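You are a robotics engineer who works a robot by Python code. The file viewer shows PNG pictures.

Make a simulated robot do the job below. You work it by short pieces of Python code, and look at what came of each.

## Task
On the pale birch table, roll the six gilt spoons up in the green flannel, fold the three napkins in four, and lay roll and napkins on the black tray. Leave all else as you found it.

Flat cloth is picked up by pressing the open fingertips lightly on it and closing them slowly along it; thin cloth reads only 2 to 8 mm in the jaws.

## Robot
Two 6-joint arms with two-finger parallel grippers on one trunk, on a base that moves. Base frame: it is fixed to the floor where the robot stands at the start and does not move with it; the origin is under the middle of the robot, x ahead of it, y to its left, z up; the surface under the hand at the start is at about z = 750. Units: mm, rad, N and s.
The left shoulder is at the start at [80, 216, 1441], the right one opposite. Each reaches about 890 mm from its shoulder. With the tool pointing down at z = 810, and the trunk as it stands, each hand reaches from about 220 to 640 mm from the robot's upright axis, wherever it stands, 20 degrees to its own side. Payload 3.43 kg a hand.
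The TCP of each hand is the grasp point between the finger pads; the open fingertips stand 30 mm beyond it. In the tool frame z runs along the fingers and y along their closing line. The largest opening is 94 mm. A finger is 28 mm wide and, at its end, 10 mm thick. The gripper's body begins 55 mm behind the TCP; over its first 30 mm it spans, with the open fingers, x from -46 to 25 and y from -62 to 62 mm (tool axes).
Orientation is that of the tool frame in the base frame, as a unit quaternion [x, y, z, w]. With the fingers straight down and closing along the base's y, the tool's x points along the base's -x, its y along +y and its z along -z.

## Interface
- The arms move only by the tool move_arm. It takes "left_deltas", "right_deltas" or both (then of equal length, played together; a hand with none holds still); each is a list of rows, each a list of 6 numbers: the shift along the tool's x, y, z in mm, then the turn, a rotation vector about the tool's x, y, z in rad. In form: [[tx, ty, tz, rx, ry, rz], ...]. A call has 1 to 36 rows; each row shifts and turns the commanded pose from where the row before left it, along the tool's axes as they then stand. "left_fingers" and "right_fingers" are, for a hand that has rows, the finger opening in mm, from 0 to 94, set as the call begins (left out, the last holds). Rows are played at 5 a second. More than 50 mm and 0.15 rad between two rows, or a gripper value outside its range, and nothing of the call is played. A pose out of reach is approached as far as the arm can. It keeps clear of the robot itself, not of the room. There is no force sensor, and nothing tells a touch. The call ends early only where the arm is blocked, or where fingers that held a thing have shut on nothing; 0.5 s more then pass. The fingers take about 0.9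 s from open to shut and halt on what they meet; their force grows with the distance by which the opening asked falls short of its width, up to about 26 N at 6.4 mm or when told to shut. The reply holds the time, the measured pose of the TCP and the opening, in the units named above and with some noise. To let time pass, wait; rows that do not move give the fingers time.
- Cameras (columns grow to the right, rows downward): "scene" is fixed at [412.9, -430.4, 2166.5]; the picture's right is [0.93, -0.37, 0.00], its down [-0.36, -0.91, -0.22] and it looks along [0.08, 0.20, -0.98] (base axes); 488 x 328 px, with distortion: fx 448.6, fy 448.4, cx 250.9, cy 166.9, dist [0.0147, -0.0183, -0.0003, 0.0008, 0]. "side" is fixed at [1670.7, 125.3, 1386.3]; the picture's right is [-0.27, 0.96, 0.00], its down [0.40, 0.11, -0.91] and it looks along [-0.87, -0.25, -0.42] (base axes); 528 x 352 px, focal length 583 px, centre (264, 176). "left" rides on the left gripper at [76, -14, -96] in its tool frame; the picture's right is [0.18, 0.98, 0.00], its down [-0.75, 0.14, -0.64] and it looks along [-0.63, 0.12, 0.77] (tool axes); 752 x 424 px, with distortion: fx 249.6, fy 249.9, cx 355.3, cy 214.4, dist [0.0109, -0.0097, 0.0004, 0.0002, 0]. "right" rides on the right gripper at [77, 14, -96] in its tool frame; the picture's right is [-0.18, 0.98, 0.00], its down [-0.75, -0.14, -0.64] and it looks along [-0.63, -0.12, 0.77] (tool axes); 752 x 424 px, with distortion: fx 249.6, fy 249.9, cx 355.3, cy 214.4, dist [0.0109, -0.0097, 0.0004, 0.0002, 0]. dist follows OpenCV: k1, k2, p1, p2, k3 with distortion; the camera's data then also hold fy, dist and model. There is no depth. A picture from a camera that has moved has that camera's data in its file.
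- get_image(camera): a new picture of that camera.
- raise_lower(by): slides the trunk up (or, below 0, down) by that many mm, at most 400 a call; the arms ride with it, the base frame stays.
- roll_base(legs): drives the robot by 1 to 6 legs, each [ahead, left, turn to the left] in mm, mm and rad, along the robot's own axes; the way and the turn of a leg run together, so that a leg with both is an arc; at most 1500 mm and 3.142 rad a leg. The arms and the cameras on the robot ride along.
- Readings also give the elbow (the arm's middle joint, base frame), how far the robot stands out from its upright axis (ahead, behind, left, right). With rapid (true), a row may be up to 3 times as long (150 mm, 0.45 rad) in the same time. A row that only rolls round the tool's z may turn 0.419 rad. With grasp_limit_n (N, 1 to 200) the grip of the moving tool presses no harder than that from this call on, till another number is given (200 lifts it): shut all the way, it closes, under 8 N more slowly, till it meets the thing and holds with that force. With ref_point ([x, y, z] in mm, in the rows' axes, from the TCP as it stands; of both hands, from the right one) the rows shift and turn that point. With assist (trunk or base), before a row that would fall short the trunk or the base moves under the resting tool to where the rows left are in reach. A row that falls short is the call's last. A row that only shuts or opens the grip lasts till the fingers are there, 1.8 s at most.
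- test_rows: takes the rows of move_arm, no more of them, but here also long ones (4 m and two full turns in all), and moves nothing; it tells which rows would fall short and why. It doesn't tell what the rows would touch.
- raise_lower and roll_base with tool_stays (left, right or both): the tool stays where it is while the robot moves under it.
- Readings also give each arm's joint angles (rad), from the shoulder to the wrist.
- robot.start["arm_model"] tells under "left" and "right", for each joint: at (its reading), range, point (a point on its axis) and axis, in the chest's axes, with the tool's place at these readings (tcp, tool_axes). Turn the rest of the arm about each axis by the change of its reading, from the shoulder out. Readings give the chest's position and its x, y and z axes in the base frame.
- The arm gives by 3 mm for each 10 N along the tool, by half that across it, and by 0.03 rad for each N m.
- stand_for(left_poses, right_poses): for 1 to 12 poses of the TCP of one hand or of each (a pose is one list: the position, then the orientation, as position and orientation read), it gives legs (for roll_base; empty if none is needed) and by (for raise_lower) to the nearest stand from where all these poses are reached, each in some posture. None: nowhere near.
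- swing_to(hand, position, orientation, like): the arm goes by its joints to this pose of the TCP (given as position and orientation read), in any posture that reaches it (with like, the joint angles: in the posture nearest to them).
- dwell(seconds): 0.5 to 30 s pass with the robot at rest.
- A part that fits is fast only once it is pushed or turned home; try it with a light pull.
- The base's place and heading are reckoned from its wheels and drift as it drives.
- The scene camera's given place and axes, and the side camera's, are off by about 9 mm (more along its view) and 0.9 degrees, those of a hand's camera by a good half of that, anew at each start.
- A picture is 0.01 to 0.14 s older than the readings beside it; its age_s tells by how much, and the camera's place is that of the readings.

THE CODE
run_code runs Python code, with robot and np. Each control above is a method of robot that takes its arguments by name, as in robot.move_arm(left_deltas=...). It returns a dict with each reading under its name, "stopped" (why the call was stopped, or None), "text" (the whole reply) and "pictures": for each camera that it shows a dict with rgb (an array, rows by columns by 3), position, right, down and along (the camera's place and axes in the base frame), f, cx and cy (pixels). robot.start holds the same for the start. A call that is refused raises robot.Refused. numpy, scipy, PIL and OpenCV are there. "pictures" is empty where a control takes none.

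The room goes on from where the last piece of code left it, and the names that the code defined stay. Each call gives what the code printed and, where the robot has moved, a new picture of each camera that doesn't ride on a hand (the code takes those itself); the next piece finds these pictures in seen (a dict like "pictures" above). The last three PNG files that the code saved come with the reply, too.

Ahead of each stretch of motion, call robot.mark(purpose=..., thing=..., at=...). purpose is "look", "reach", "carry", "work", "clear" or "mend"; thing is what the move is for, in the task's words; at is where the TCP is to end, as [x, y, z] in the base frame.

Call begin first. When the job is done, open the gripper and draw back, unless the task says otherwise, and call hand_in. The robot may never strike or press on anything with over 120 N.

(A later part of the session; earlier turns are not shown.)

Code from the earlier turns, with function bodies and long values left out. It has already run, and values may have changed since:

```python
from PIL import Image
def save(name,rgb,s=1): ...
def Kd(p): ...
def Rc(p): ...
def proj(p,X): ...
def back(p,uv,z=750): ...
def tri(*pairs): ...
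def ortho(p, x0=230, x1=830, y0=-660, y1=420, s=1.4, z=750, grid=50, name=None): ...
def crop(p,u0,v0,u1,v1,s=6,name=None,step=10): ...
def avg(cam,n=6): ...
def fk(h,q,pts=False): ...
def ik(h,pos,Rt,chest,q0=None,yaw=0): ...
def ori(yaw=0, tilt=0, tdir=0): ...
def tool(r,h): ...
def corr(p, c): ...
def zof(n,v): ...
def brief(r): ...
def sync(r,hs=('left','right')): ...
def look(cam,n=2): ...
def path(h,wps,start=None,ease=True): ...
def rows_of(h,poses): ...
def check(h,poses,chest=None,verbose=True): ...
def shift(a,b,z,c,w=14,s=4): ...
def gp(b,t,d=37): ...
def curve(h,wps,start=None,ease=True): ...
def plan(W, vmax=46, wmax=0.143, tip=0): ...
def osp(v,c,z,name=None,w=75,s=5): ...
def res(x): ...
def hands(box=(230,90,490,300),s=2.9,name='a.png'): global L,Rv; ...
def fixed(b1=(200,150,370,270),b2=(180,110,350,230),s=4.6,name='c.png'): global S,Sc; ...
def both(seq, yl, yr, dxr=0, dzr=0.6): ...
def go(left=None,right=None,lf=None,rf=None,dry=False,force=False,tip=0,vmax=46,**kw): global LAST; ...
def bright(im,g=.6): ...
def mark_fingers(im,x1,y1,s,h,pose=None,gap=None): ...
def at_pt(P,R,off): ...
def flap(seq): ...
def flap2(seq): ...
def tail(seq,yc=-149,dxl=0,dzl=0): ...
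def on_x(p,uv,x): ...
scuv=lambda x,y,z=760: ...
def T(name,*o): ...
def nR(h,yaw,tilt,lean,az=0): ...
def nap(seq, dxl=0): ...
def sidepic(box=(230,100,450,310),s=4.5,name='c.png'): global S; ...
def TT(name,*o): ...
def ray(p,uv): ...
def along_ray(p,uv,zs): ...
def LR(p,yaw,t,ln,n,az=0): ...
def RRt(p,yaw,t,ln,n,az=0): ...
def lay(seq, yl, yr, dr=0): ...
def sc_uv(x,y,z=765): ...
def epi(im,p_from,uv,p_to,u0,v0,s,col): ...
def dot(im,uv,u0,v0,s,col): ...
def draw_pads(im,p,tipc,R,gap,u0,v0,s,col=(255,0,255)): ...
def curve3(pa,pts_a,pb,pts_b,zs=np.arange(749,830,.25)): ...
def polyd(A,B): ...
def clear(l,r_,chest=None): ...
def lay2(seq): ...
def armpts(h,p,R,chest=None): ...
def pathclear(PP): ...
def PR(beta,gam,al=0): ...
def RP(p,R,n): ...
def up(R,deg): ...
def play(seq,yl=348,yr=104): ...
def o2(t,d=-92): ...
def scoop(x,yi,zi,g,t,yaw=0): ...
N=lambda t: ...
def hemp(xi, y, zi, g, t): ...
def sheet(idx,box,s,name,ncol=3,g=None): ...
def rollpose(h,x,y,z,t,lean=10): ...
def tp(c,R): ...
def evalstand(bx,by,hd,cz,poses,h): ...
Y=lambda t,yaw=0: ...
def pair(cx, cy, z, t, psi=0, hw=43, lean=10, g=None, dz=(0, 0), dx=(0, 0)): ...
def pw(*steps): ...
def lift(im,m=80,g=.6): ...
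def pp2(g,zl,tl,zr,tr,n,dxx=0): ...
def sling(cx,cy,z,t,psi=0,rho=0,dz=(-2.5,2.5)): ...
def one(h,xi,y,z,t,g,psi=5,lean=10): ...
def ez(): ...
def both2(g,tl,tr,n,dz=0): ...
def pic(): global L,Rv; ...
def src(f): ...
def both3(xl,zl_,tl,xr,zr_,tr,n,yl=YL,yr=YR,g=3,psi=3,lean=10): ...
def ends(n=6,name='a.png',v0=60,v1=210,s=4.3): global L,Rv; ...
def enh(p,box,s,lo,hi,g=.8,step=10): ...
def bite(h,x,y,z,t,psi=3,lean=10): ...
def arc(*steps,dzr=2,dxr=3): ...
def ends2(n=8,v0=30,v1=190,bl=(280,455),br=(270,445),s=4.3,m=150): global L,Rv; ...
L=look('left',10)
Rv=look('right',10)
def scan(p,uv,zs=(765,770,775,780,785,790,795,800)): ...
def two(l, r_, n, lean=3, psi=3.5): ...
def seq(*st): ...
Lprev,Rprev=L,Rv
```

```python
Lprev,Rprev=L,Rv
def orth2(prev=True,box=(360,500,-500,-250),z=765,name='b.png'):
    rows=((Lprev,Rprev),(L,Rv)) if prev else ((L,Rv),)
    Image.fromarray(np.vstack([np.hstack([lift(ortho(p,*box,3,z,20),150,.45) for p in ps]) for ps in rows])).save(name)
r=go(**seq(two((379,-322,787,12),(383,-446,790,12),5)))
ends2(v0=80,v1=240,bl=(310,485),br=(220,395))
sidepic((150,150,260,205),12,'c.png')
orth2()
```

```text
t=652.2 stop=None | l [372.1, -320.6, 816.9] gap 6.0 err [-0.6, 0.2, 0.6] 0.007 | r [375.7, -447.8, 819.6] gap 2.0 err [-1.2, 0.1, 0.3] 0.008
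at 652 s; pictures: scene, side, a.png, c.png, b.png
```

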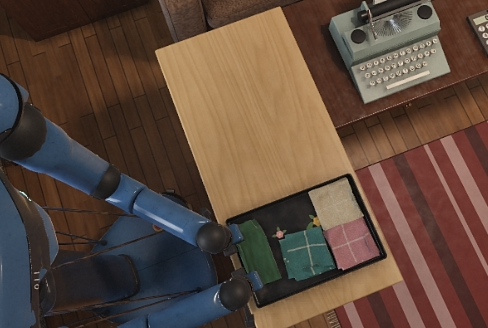

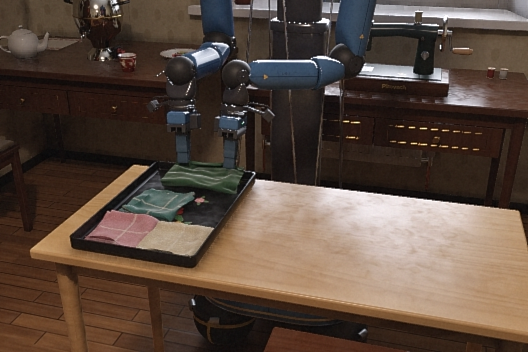

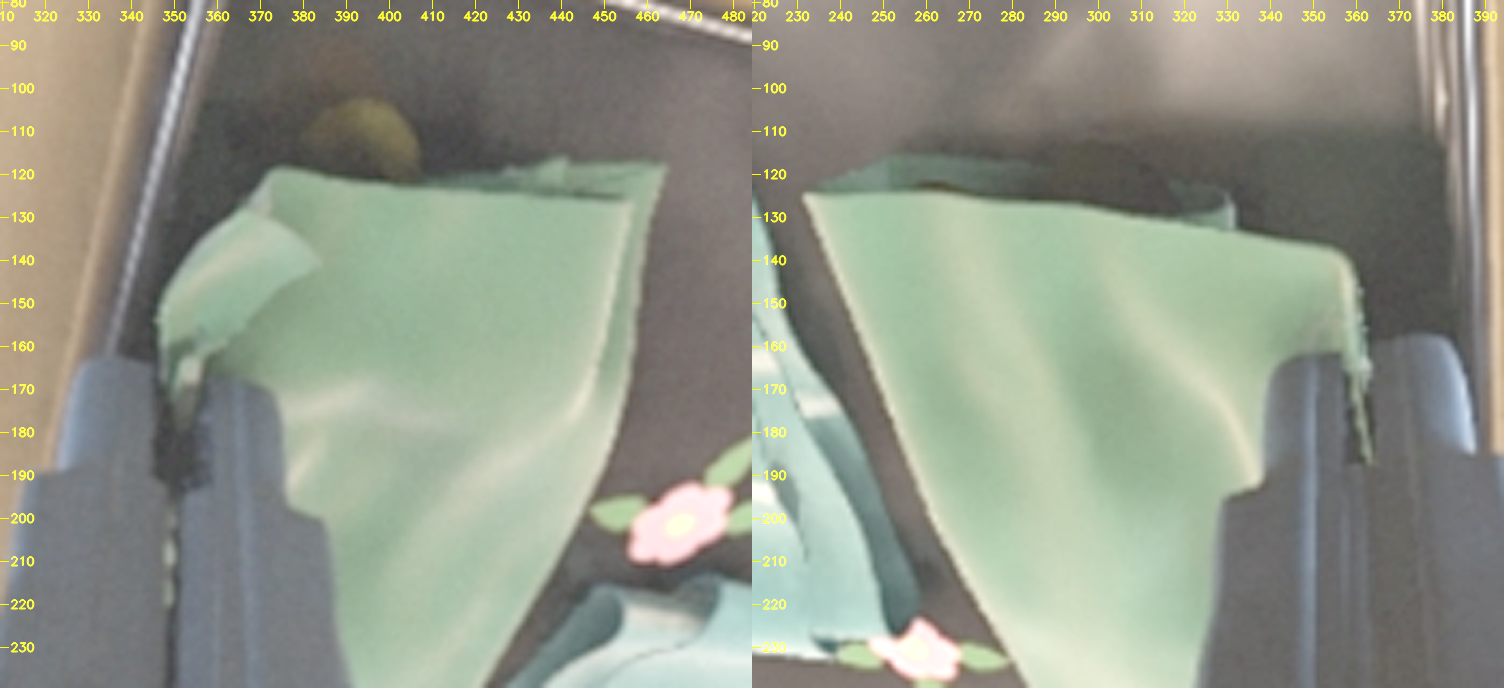

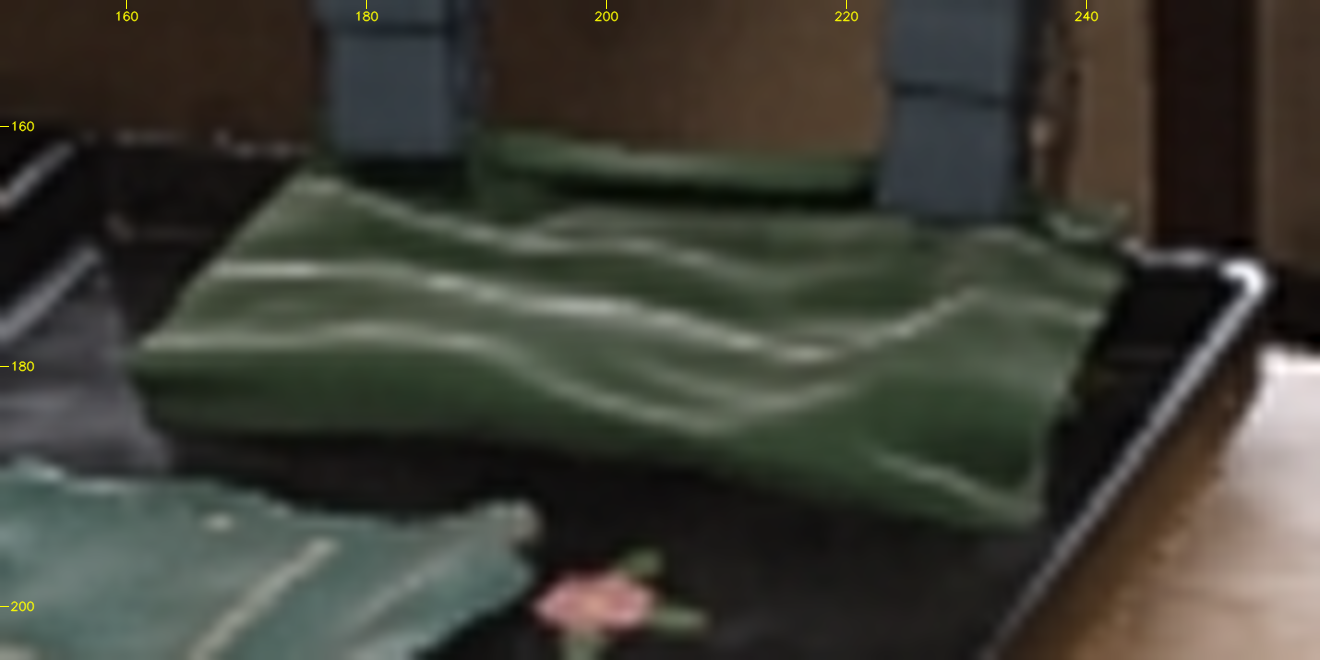

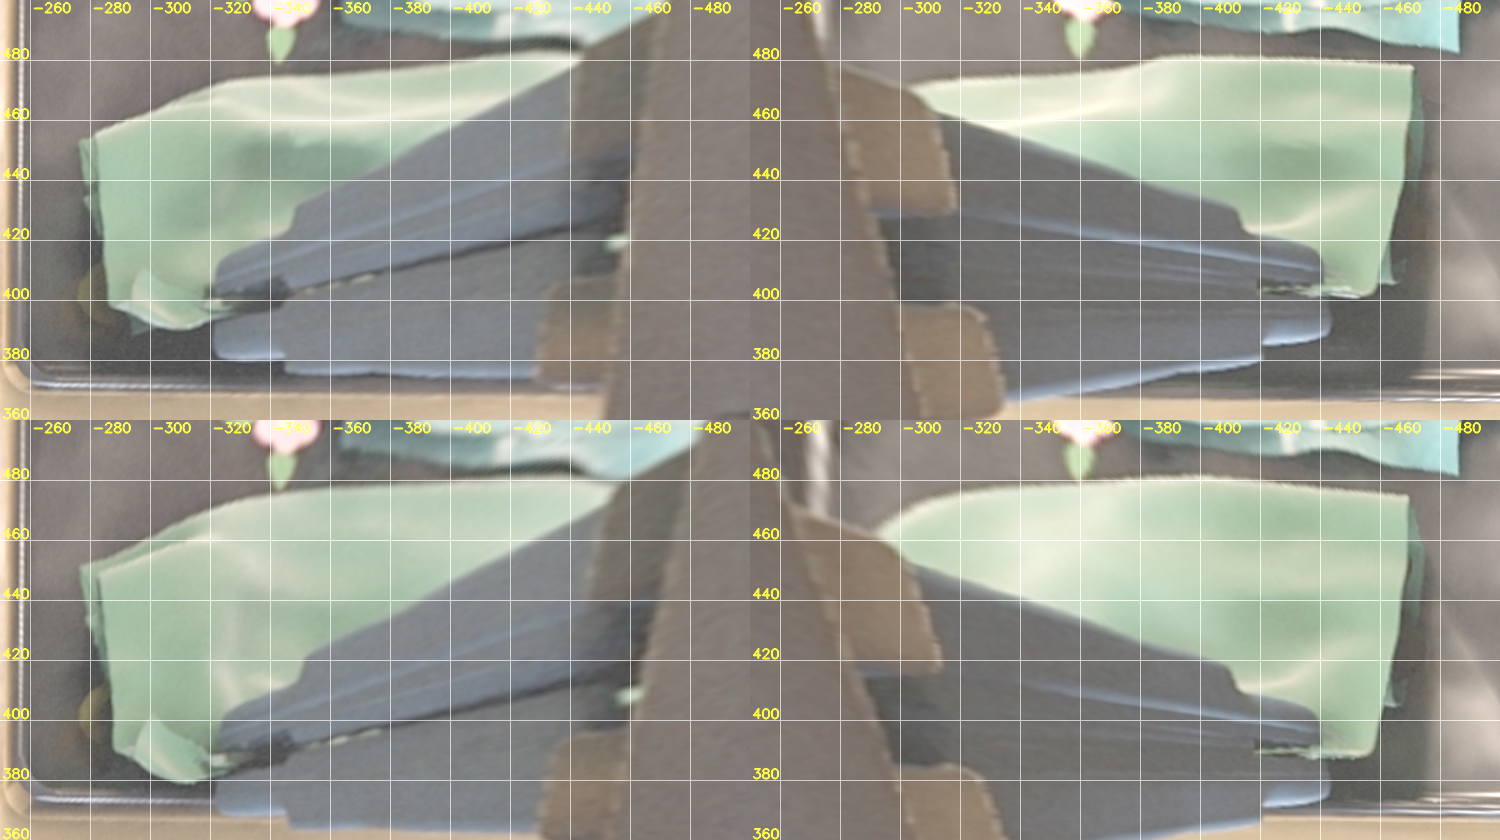

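```python
Sc=look('scene',12);S=look('side',8)
Image.fromarray(lift(ortho(Sc,350,530,-520,-240,5,772,20),150,.5)).save('b.png')
def farline(S,us=range(165,236,10)):
    im=S['rgb'].astype(float);g=im[...,1]-(im[...,0]+im[...,2])/2
    return g
for uv in ((163,185.5),(175,185.5),(190,186),(200,187.5),(210,189.5),(220,191.5),(230,193),(235,193)): print(uv,np.round(back(S,uv,759),0))
for uv in ((161,178.5),(175,177.5),(190,179),(200,183),(210,185.5)): print('upper',uv,np.round(on_x(S,uv,465),0))
print(tri((Rv,(231,124.5)),(S,(160.5,179.5))),tri((L,(465,118)),(S,(236,192))),tri((L,(457,126)),(S,(237,185))))
```

```text
(163, 185.5) [ 470. -468.  759.]
(175, 185.5) [ 462. -439.  759.]
(190, 186) [ 454. -402.  759.]
(200, 187.5) [ 456. -374.  759.]
(210, 189.5) [ 460. -346.  759.]
(220, 191.5) [ 464. -319.  759.]
(230, 193) [ 465. -292.  759.]
(235, 193) [ 462. -280.  759.]
upper (161, 178.5) [ 465. -475.  775.]
upper (175, 177.5) [ 465. -436.  783.]
upper (190, 179) [ 465. -396.  784.]
upper (200, 183) [ 465. -370.  776.]
upper (210, 185.5) [ 465. -344.  773.]
(array([ 467.53344668, -474.19802151,  773.92708867]), [array([-1. , -1.1]), array([ 0.3, -0. ])]) (array([ 456.47871363, -278.89466456,  759.17452565]), [array([-0.2,  1. ]), array([0.2, 0.1])]) (array([ 443.48769044, -280.4934623 ,  772.14297325]), [array([-0.1,  0.7]), array([0.1, 0.1])])
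at 652 s; pictures: b.png
```

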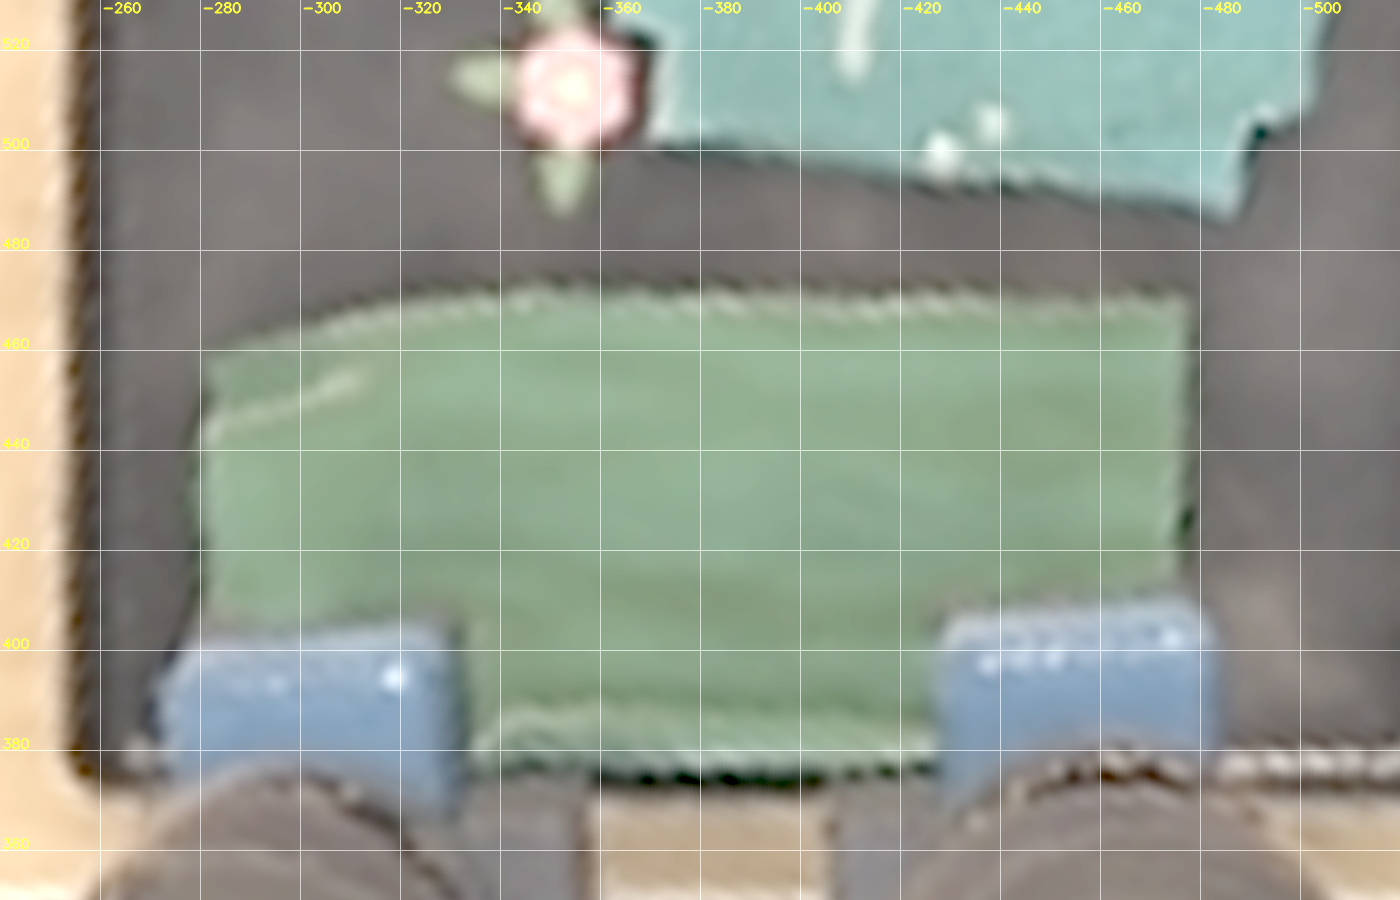

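```python
Lprev,Rprev=L,Rv
robot.mark(purpose="mend",thing="flannel roll (lay the tail down its side)",at=[392,-320,800])
r=go(**seq(two((387,-322,784,3),(389,-446,785,3),3),two((391.5,-322,772,-2),(393,-446,770,-2),3)))
print(ez())
ends2(v0=80,v1=240,bl=(300,475),br=(230,405))
sidepic((150,150,260,205),12,'c.png')
```

```text
left rows 6 max step 6 turn 0.067 ik err 0.2 margin 0.40 dq 0.06 elbow z 1021 [-0.72  0.16  1.45  0.06 -1.6  -0.79]
right rows 6 max step 7 turn 0.067 ik err 0.1 margin 0.32 dq 0.08 elbow z 1017 [-0.03 -0.11  1.76  0.05 -1.68 -1.59]
t=653.8 stop=None | l [392.2, -319.8, 802.4] gap 5.8 err [-0.2, 0.6, 0.5] 0.004 | r [393.6, -447.0, 800.3] gap 2.0 err [-0.5, 0.5, 0.4] 0.004
[np.float64(0.5), np.float64(0.4)]
at 654 s; pictures: scene, side, a.png, c.png
```

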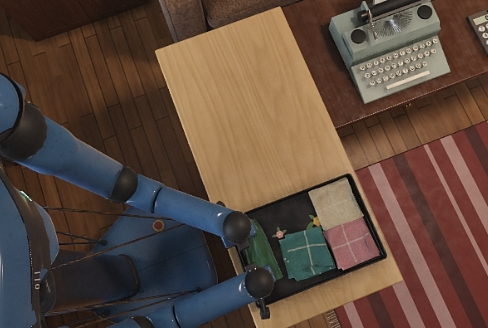

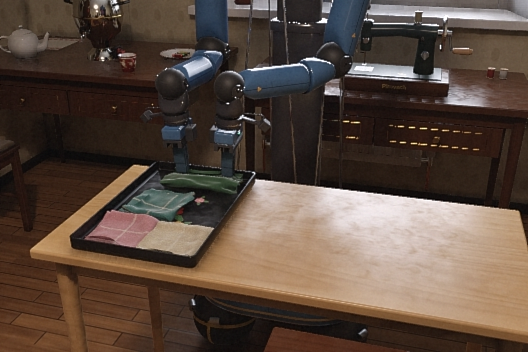

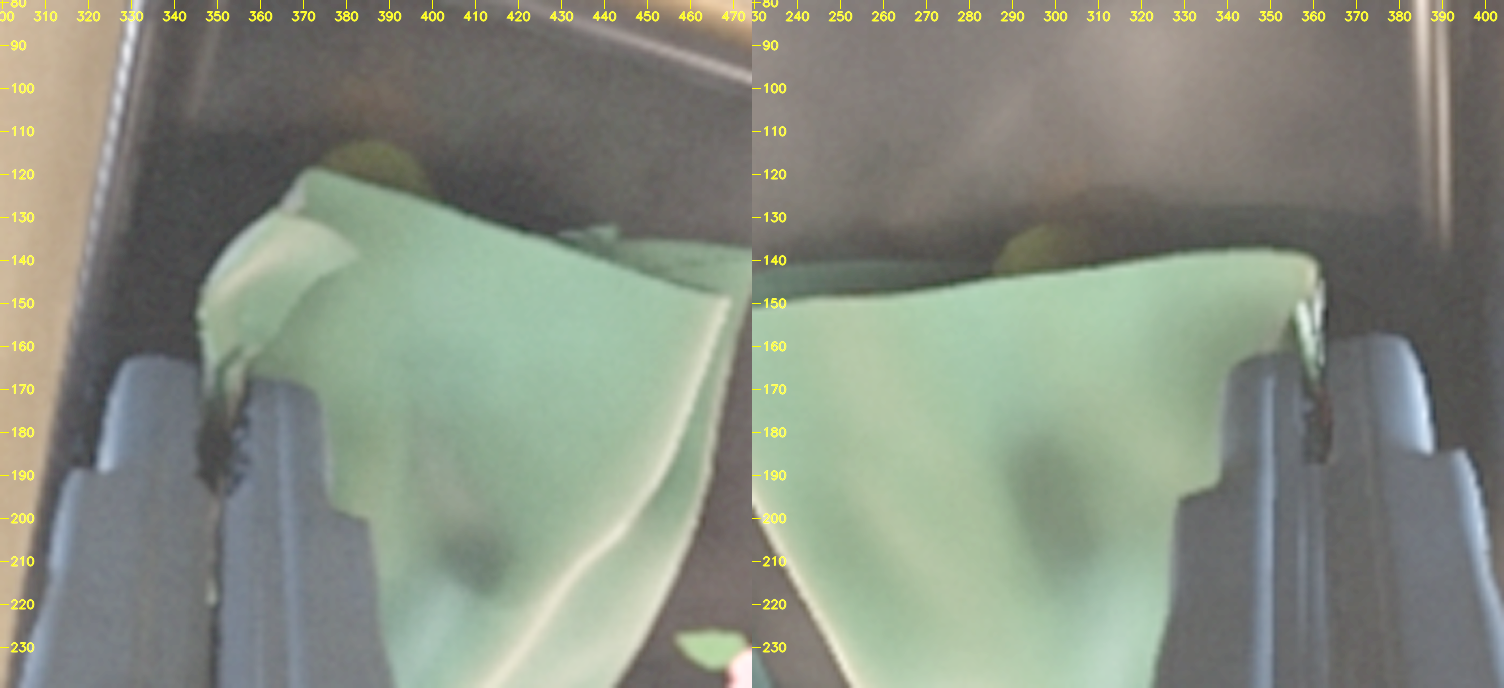

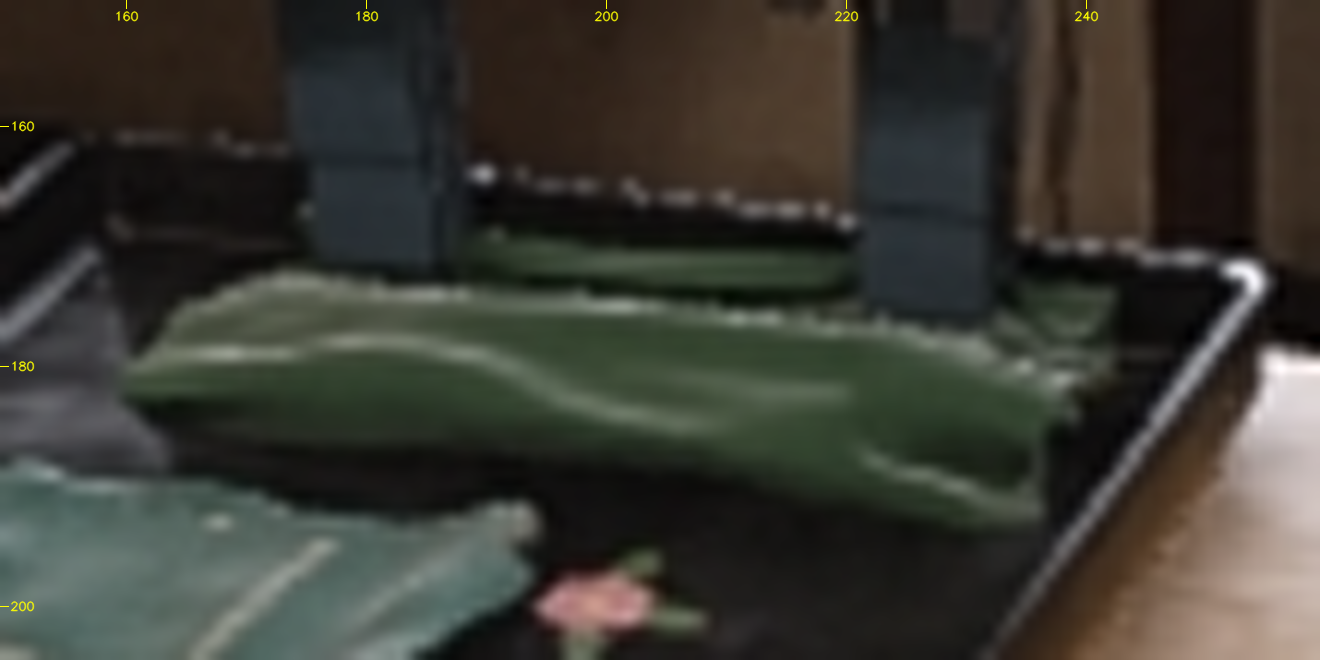

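```python
r=go(**seq(two((391,-322,765,-2),(393,-446,760.5,-2),4)))
print(ez())
ends2(v0=80,v1=240,bl=(315,490),br=(215,390))
sidepic((150,150,260,205),12,'c.png')
```

```text
t=654.9 stop=None | l [391.2, -320.7, 798.3] gap 5.8 err [-0.7, -0.3, 3.4] 0.006 | r [393.4, -447.0, 792.4] gap 2.0 err [-0.7, 0.5, 2.0] 0.006
[np.float64(3.4), np.float64(2.0)]
at 655 s; pictures: scene, side, a.png, c.png
```

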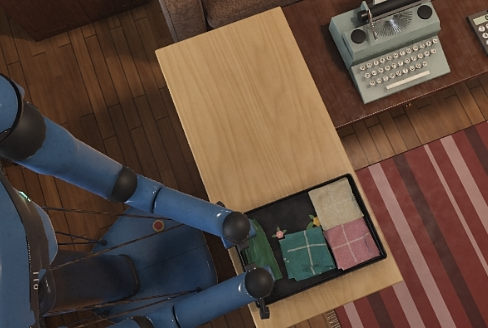

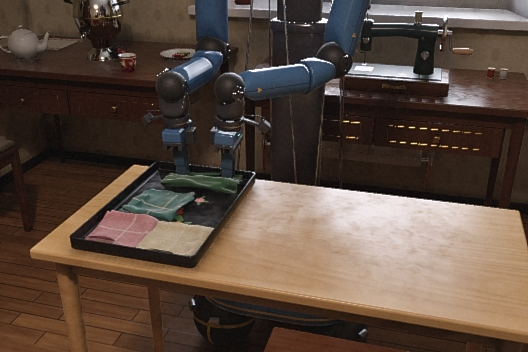

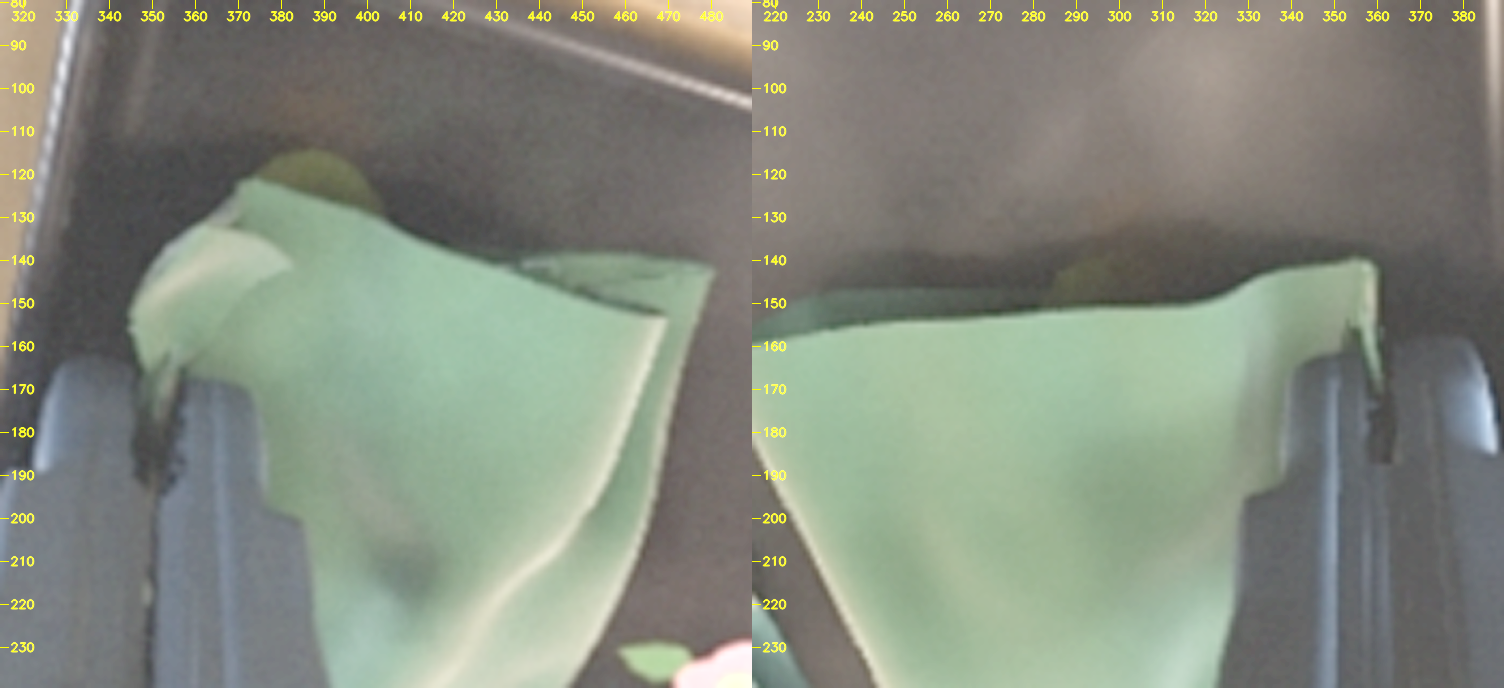

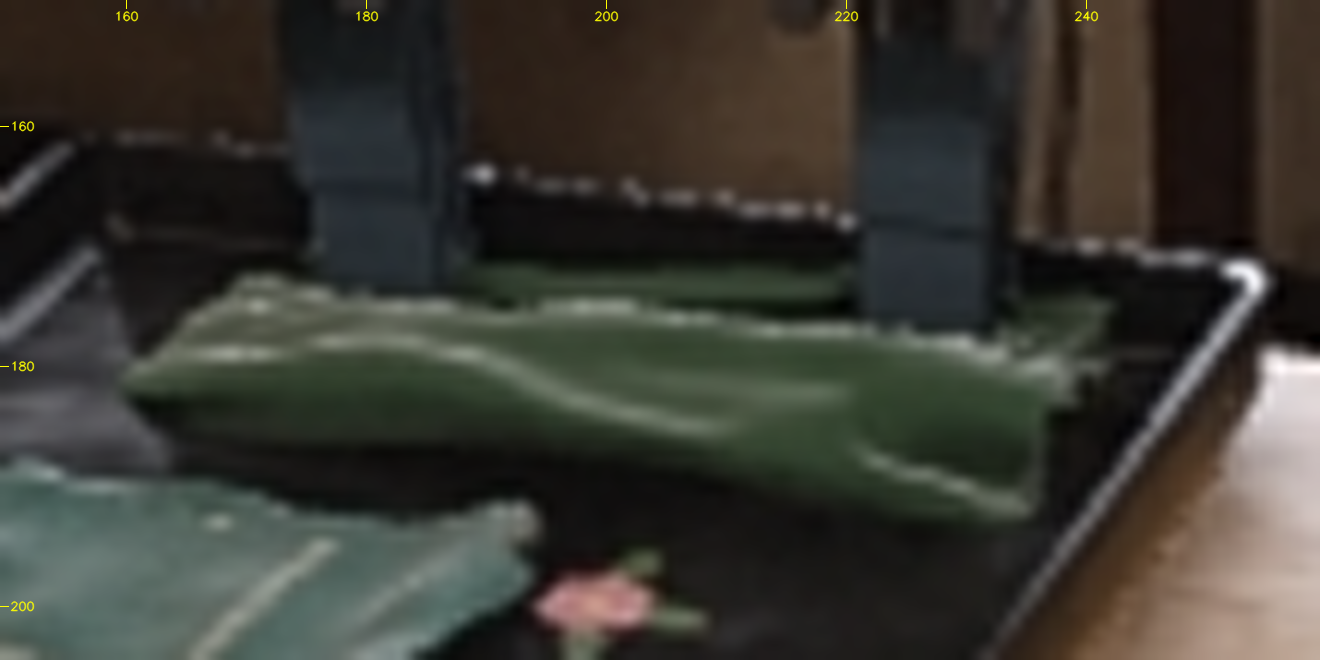

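```python
robot.mark(purpose="clear",thing="flannel roll",at=[405,-320,845])
r=go(**seq(two((392.5,-322,769.5,-3),(394,-446,763.5,-3),1),two((394.5,-322,771.5,-3),(395,-446,765.5,-3),2)),lf=17,rf=14,grasp_limit_n=200)
print(ez())
r=go(**seq(two((393.5,-322,790,-3),(394.5,-446,787,-3),3),two((405,-316,818,0),(408,-452,818,0),2)))
Lprev,Rprev=L,Rv
ends2(v0=50,v1=230,bl=(300,475),br=(230,405),s=4.2)
sidepic((150,150,260,205),12,'c.png')
orth2(False,z=770)
```

```text
t=655.8 stop=None | l [395.4, -320.2, 802.6] gap 16.8 err [-0.6, 0.1, 1.2] 0.003 | r [396.0, -447.7, 796.2] gap 14.0 err [-0.7, -0.2, 0.8] 0.006
[np.float64(1.2), np.float64(0.8)]
t=657.4 stop=None | l [403.8, -313.5, 848.9] gap 16.8 err [-1.1, 0.9, 0.9] 0.003 | r [408.0, -453.3, 848.7] gap 14.0 err [-0.1, 0.3, 0.7] 0.005
at 657 s; pictures: scene, side, a.png, c.png, b.png
```

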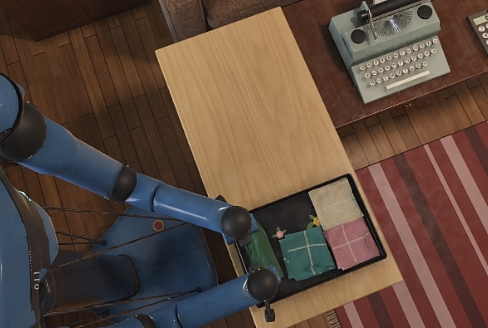

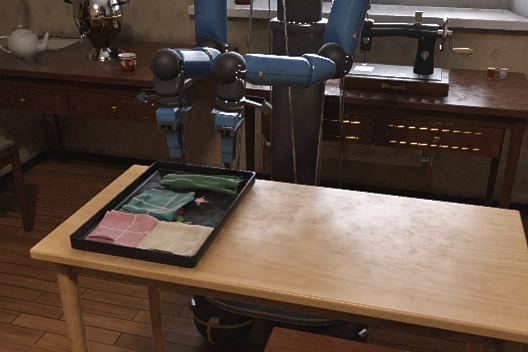

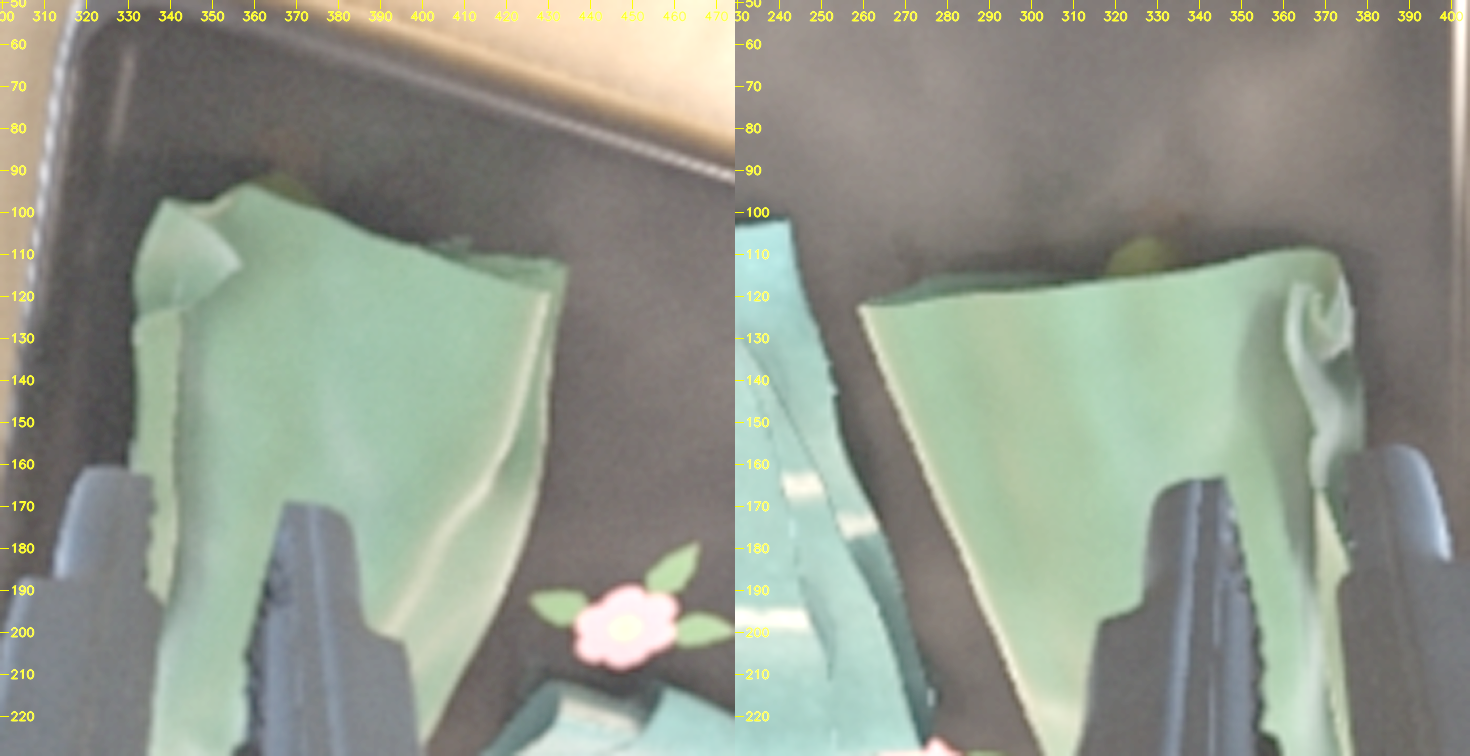

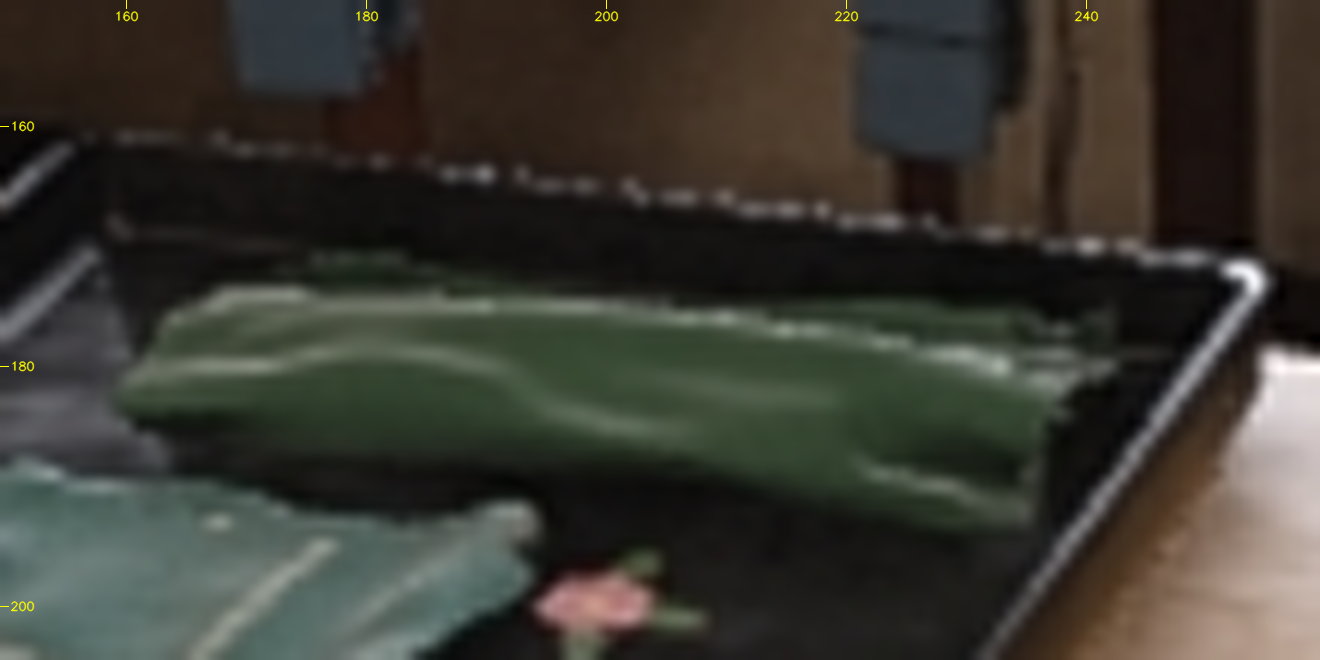

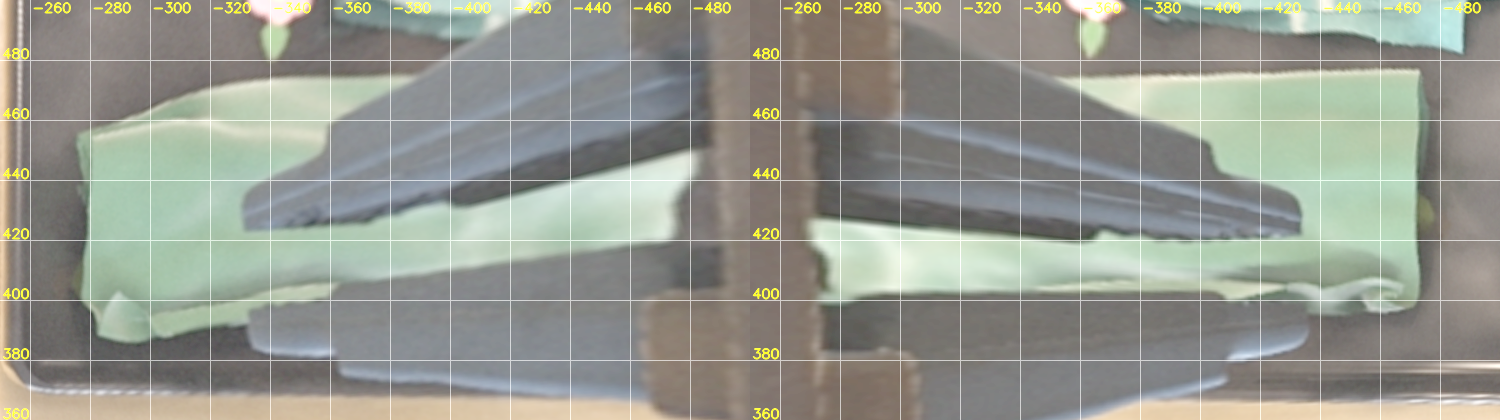

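```python
robot.mark(purpose="mend",thing="flannel roll (snug it together)",at=[434,-333,790])
W=seq(two((434,-334,812,0),(436,-441,812,0),3,lean=5,psi=2),two((434,-334,792,0),(436,-441,792,0),2,lean=5,psi=2))
PP=go(**W,dry=True);pathclear(PP)
r=go(**W,lf=88,rf=87)
Lprev,Rprev=L,Rv
ends2(v0=60,v1=260,bl=(240,480),br=(235,475),s=3.1)
sidepic((140,150,260,210),11,'c.png')
orth2(False,z=762)
```

```text
left rows 5 max step 16 turn 0.021 ik err 0.2 margin 0.30 dq 0.06 elbow z 1032 [-0.67  0.25  1.4   0.07 -1.59 -0.86]
right rows 5 max step 14 turn 0.021 ik err 0.2 margin 0.21 dq 0.05 elbow z 1017 [-0.02 -0.02  1.73  0.09 -1.71 -1.57]
5 rows: every row is in reach
[128, 107, 107]
t=658.9 stop=None | l [433.4, -331.2, 822.5] gap 88.0 err [-0.5, 0.2, 0.6] 0.006 | r [435.8, -444.2, 822.1] gap 87.0 err [-0.3, -0.6, 0.2] 0.003
at 659 s; pictures: scene, side, a.png, c.png, b.png
```

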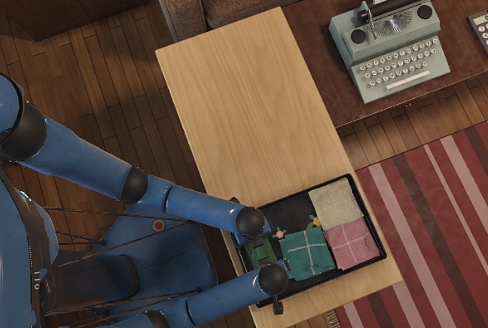

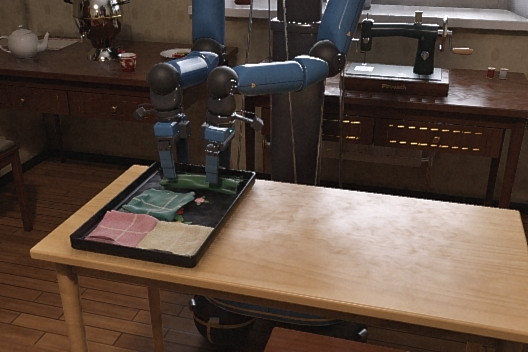

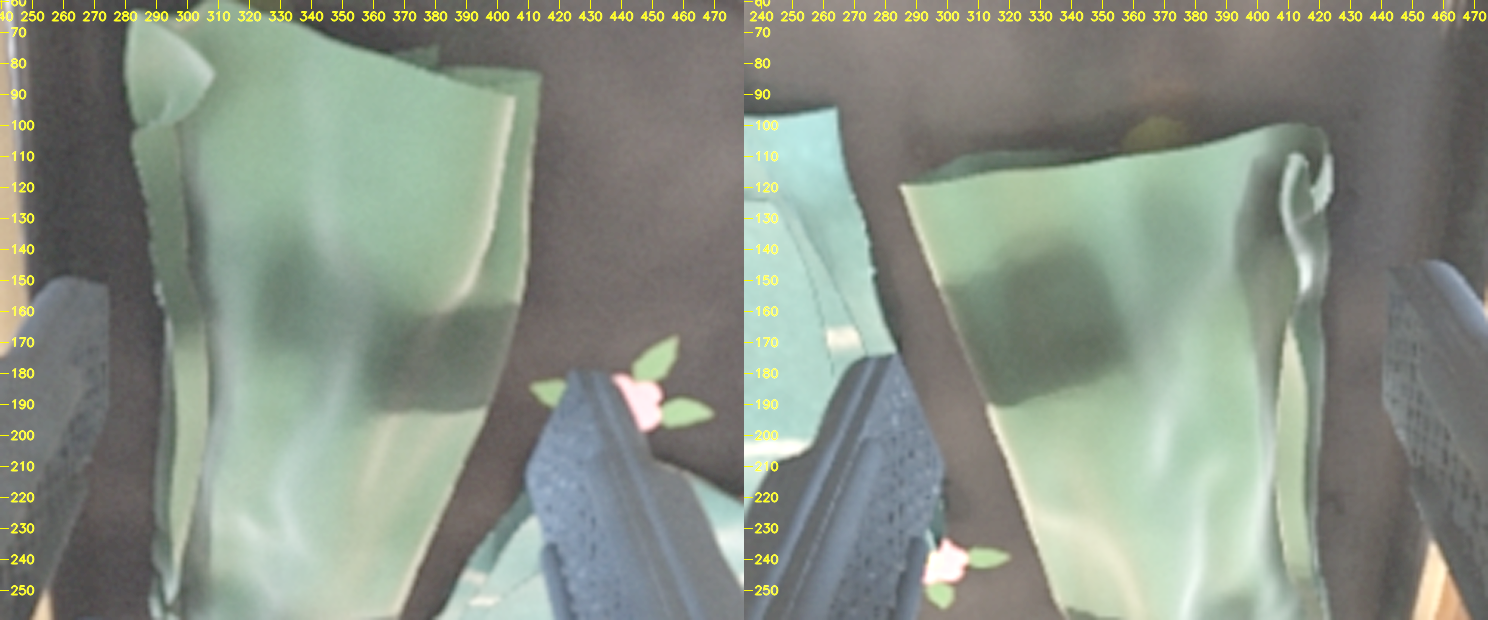

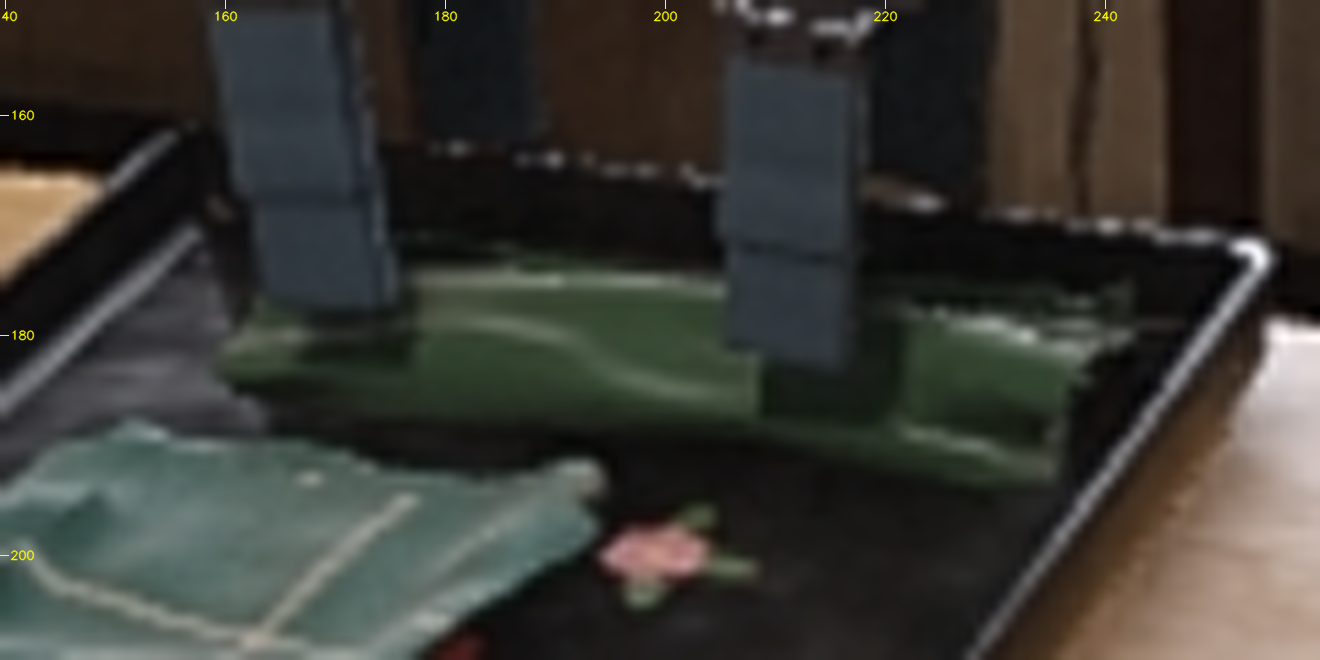

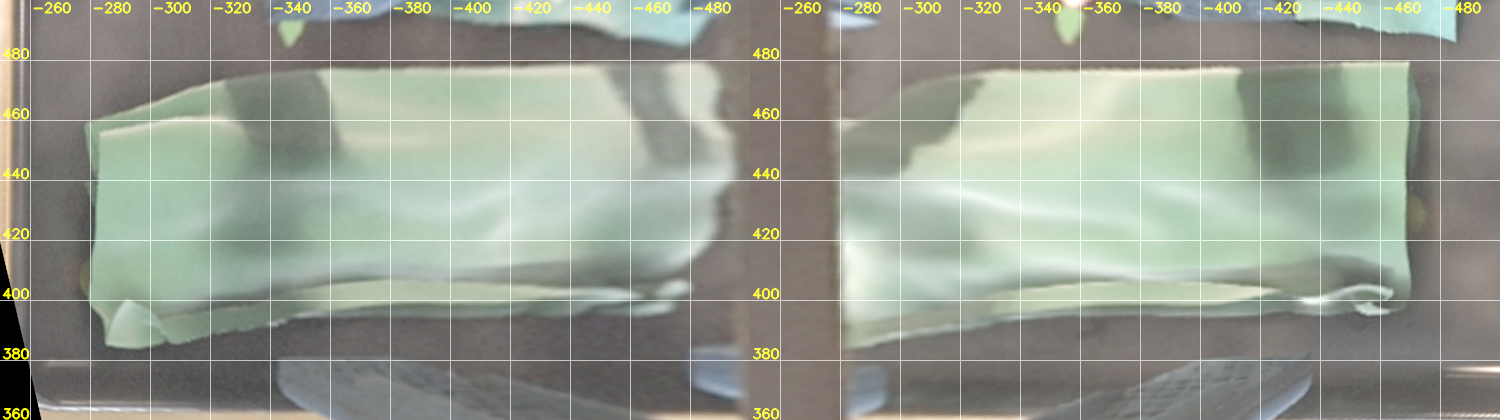

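```python
r=go(**seq(two((433.8,-335,768,0),(435.3,-441,768,0),2,lean=5,psi=2),two((433.8,-335,760,0),(435.3,-441,760,0),2,lean=5,psi=2)))
print(ez())
if max(ez())<1.5:
    r=go(**seq(two((433.8,-335,759.5,0),(436,-441,759.5,0),5,lean=5,psi=2)),lf=58,rf=58,grasp_limit_n=5)
    print(ez())
Lprev,Rprev=L,Rv
ends2(v0=60,v1=260,bl=(240,480),br=(235,475),s=3.1)
sidepic((140,150,260,210),11,'c.png')
orth2(False,z=768)
```

```text
t=660.0 stop=None | l [433.5, -332.2, 790.8] gap 88.0 err [-0.2, 0.2, 0.9] 0.006 | r [435.1, -443.7, 789.7] gap 87.0 err [-0.3, -0.1, -0.2] 0.003
[np.float64(0.9), np.float64(-0.2)]
t=664.0 stop=None | l [433.4, -332.0, 790.5] gap 57.2 err [-0.3, 0.4, 1.1] 0.006 | r [435.7, -443.8, 789.4] gap 48.5 err [-0.4, -0.2, 0.0] 0.001
[np.float64(1.1), np.float64(0.0)]
at 664 s; pictures: scene, side, a.png, c.png, b.png
```

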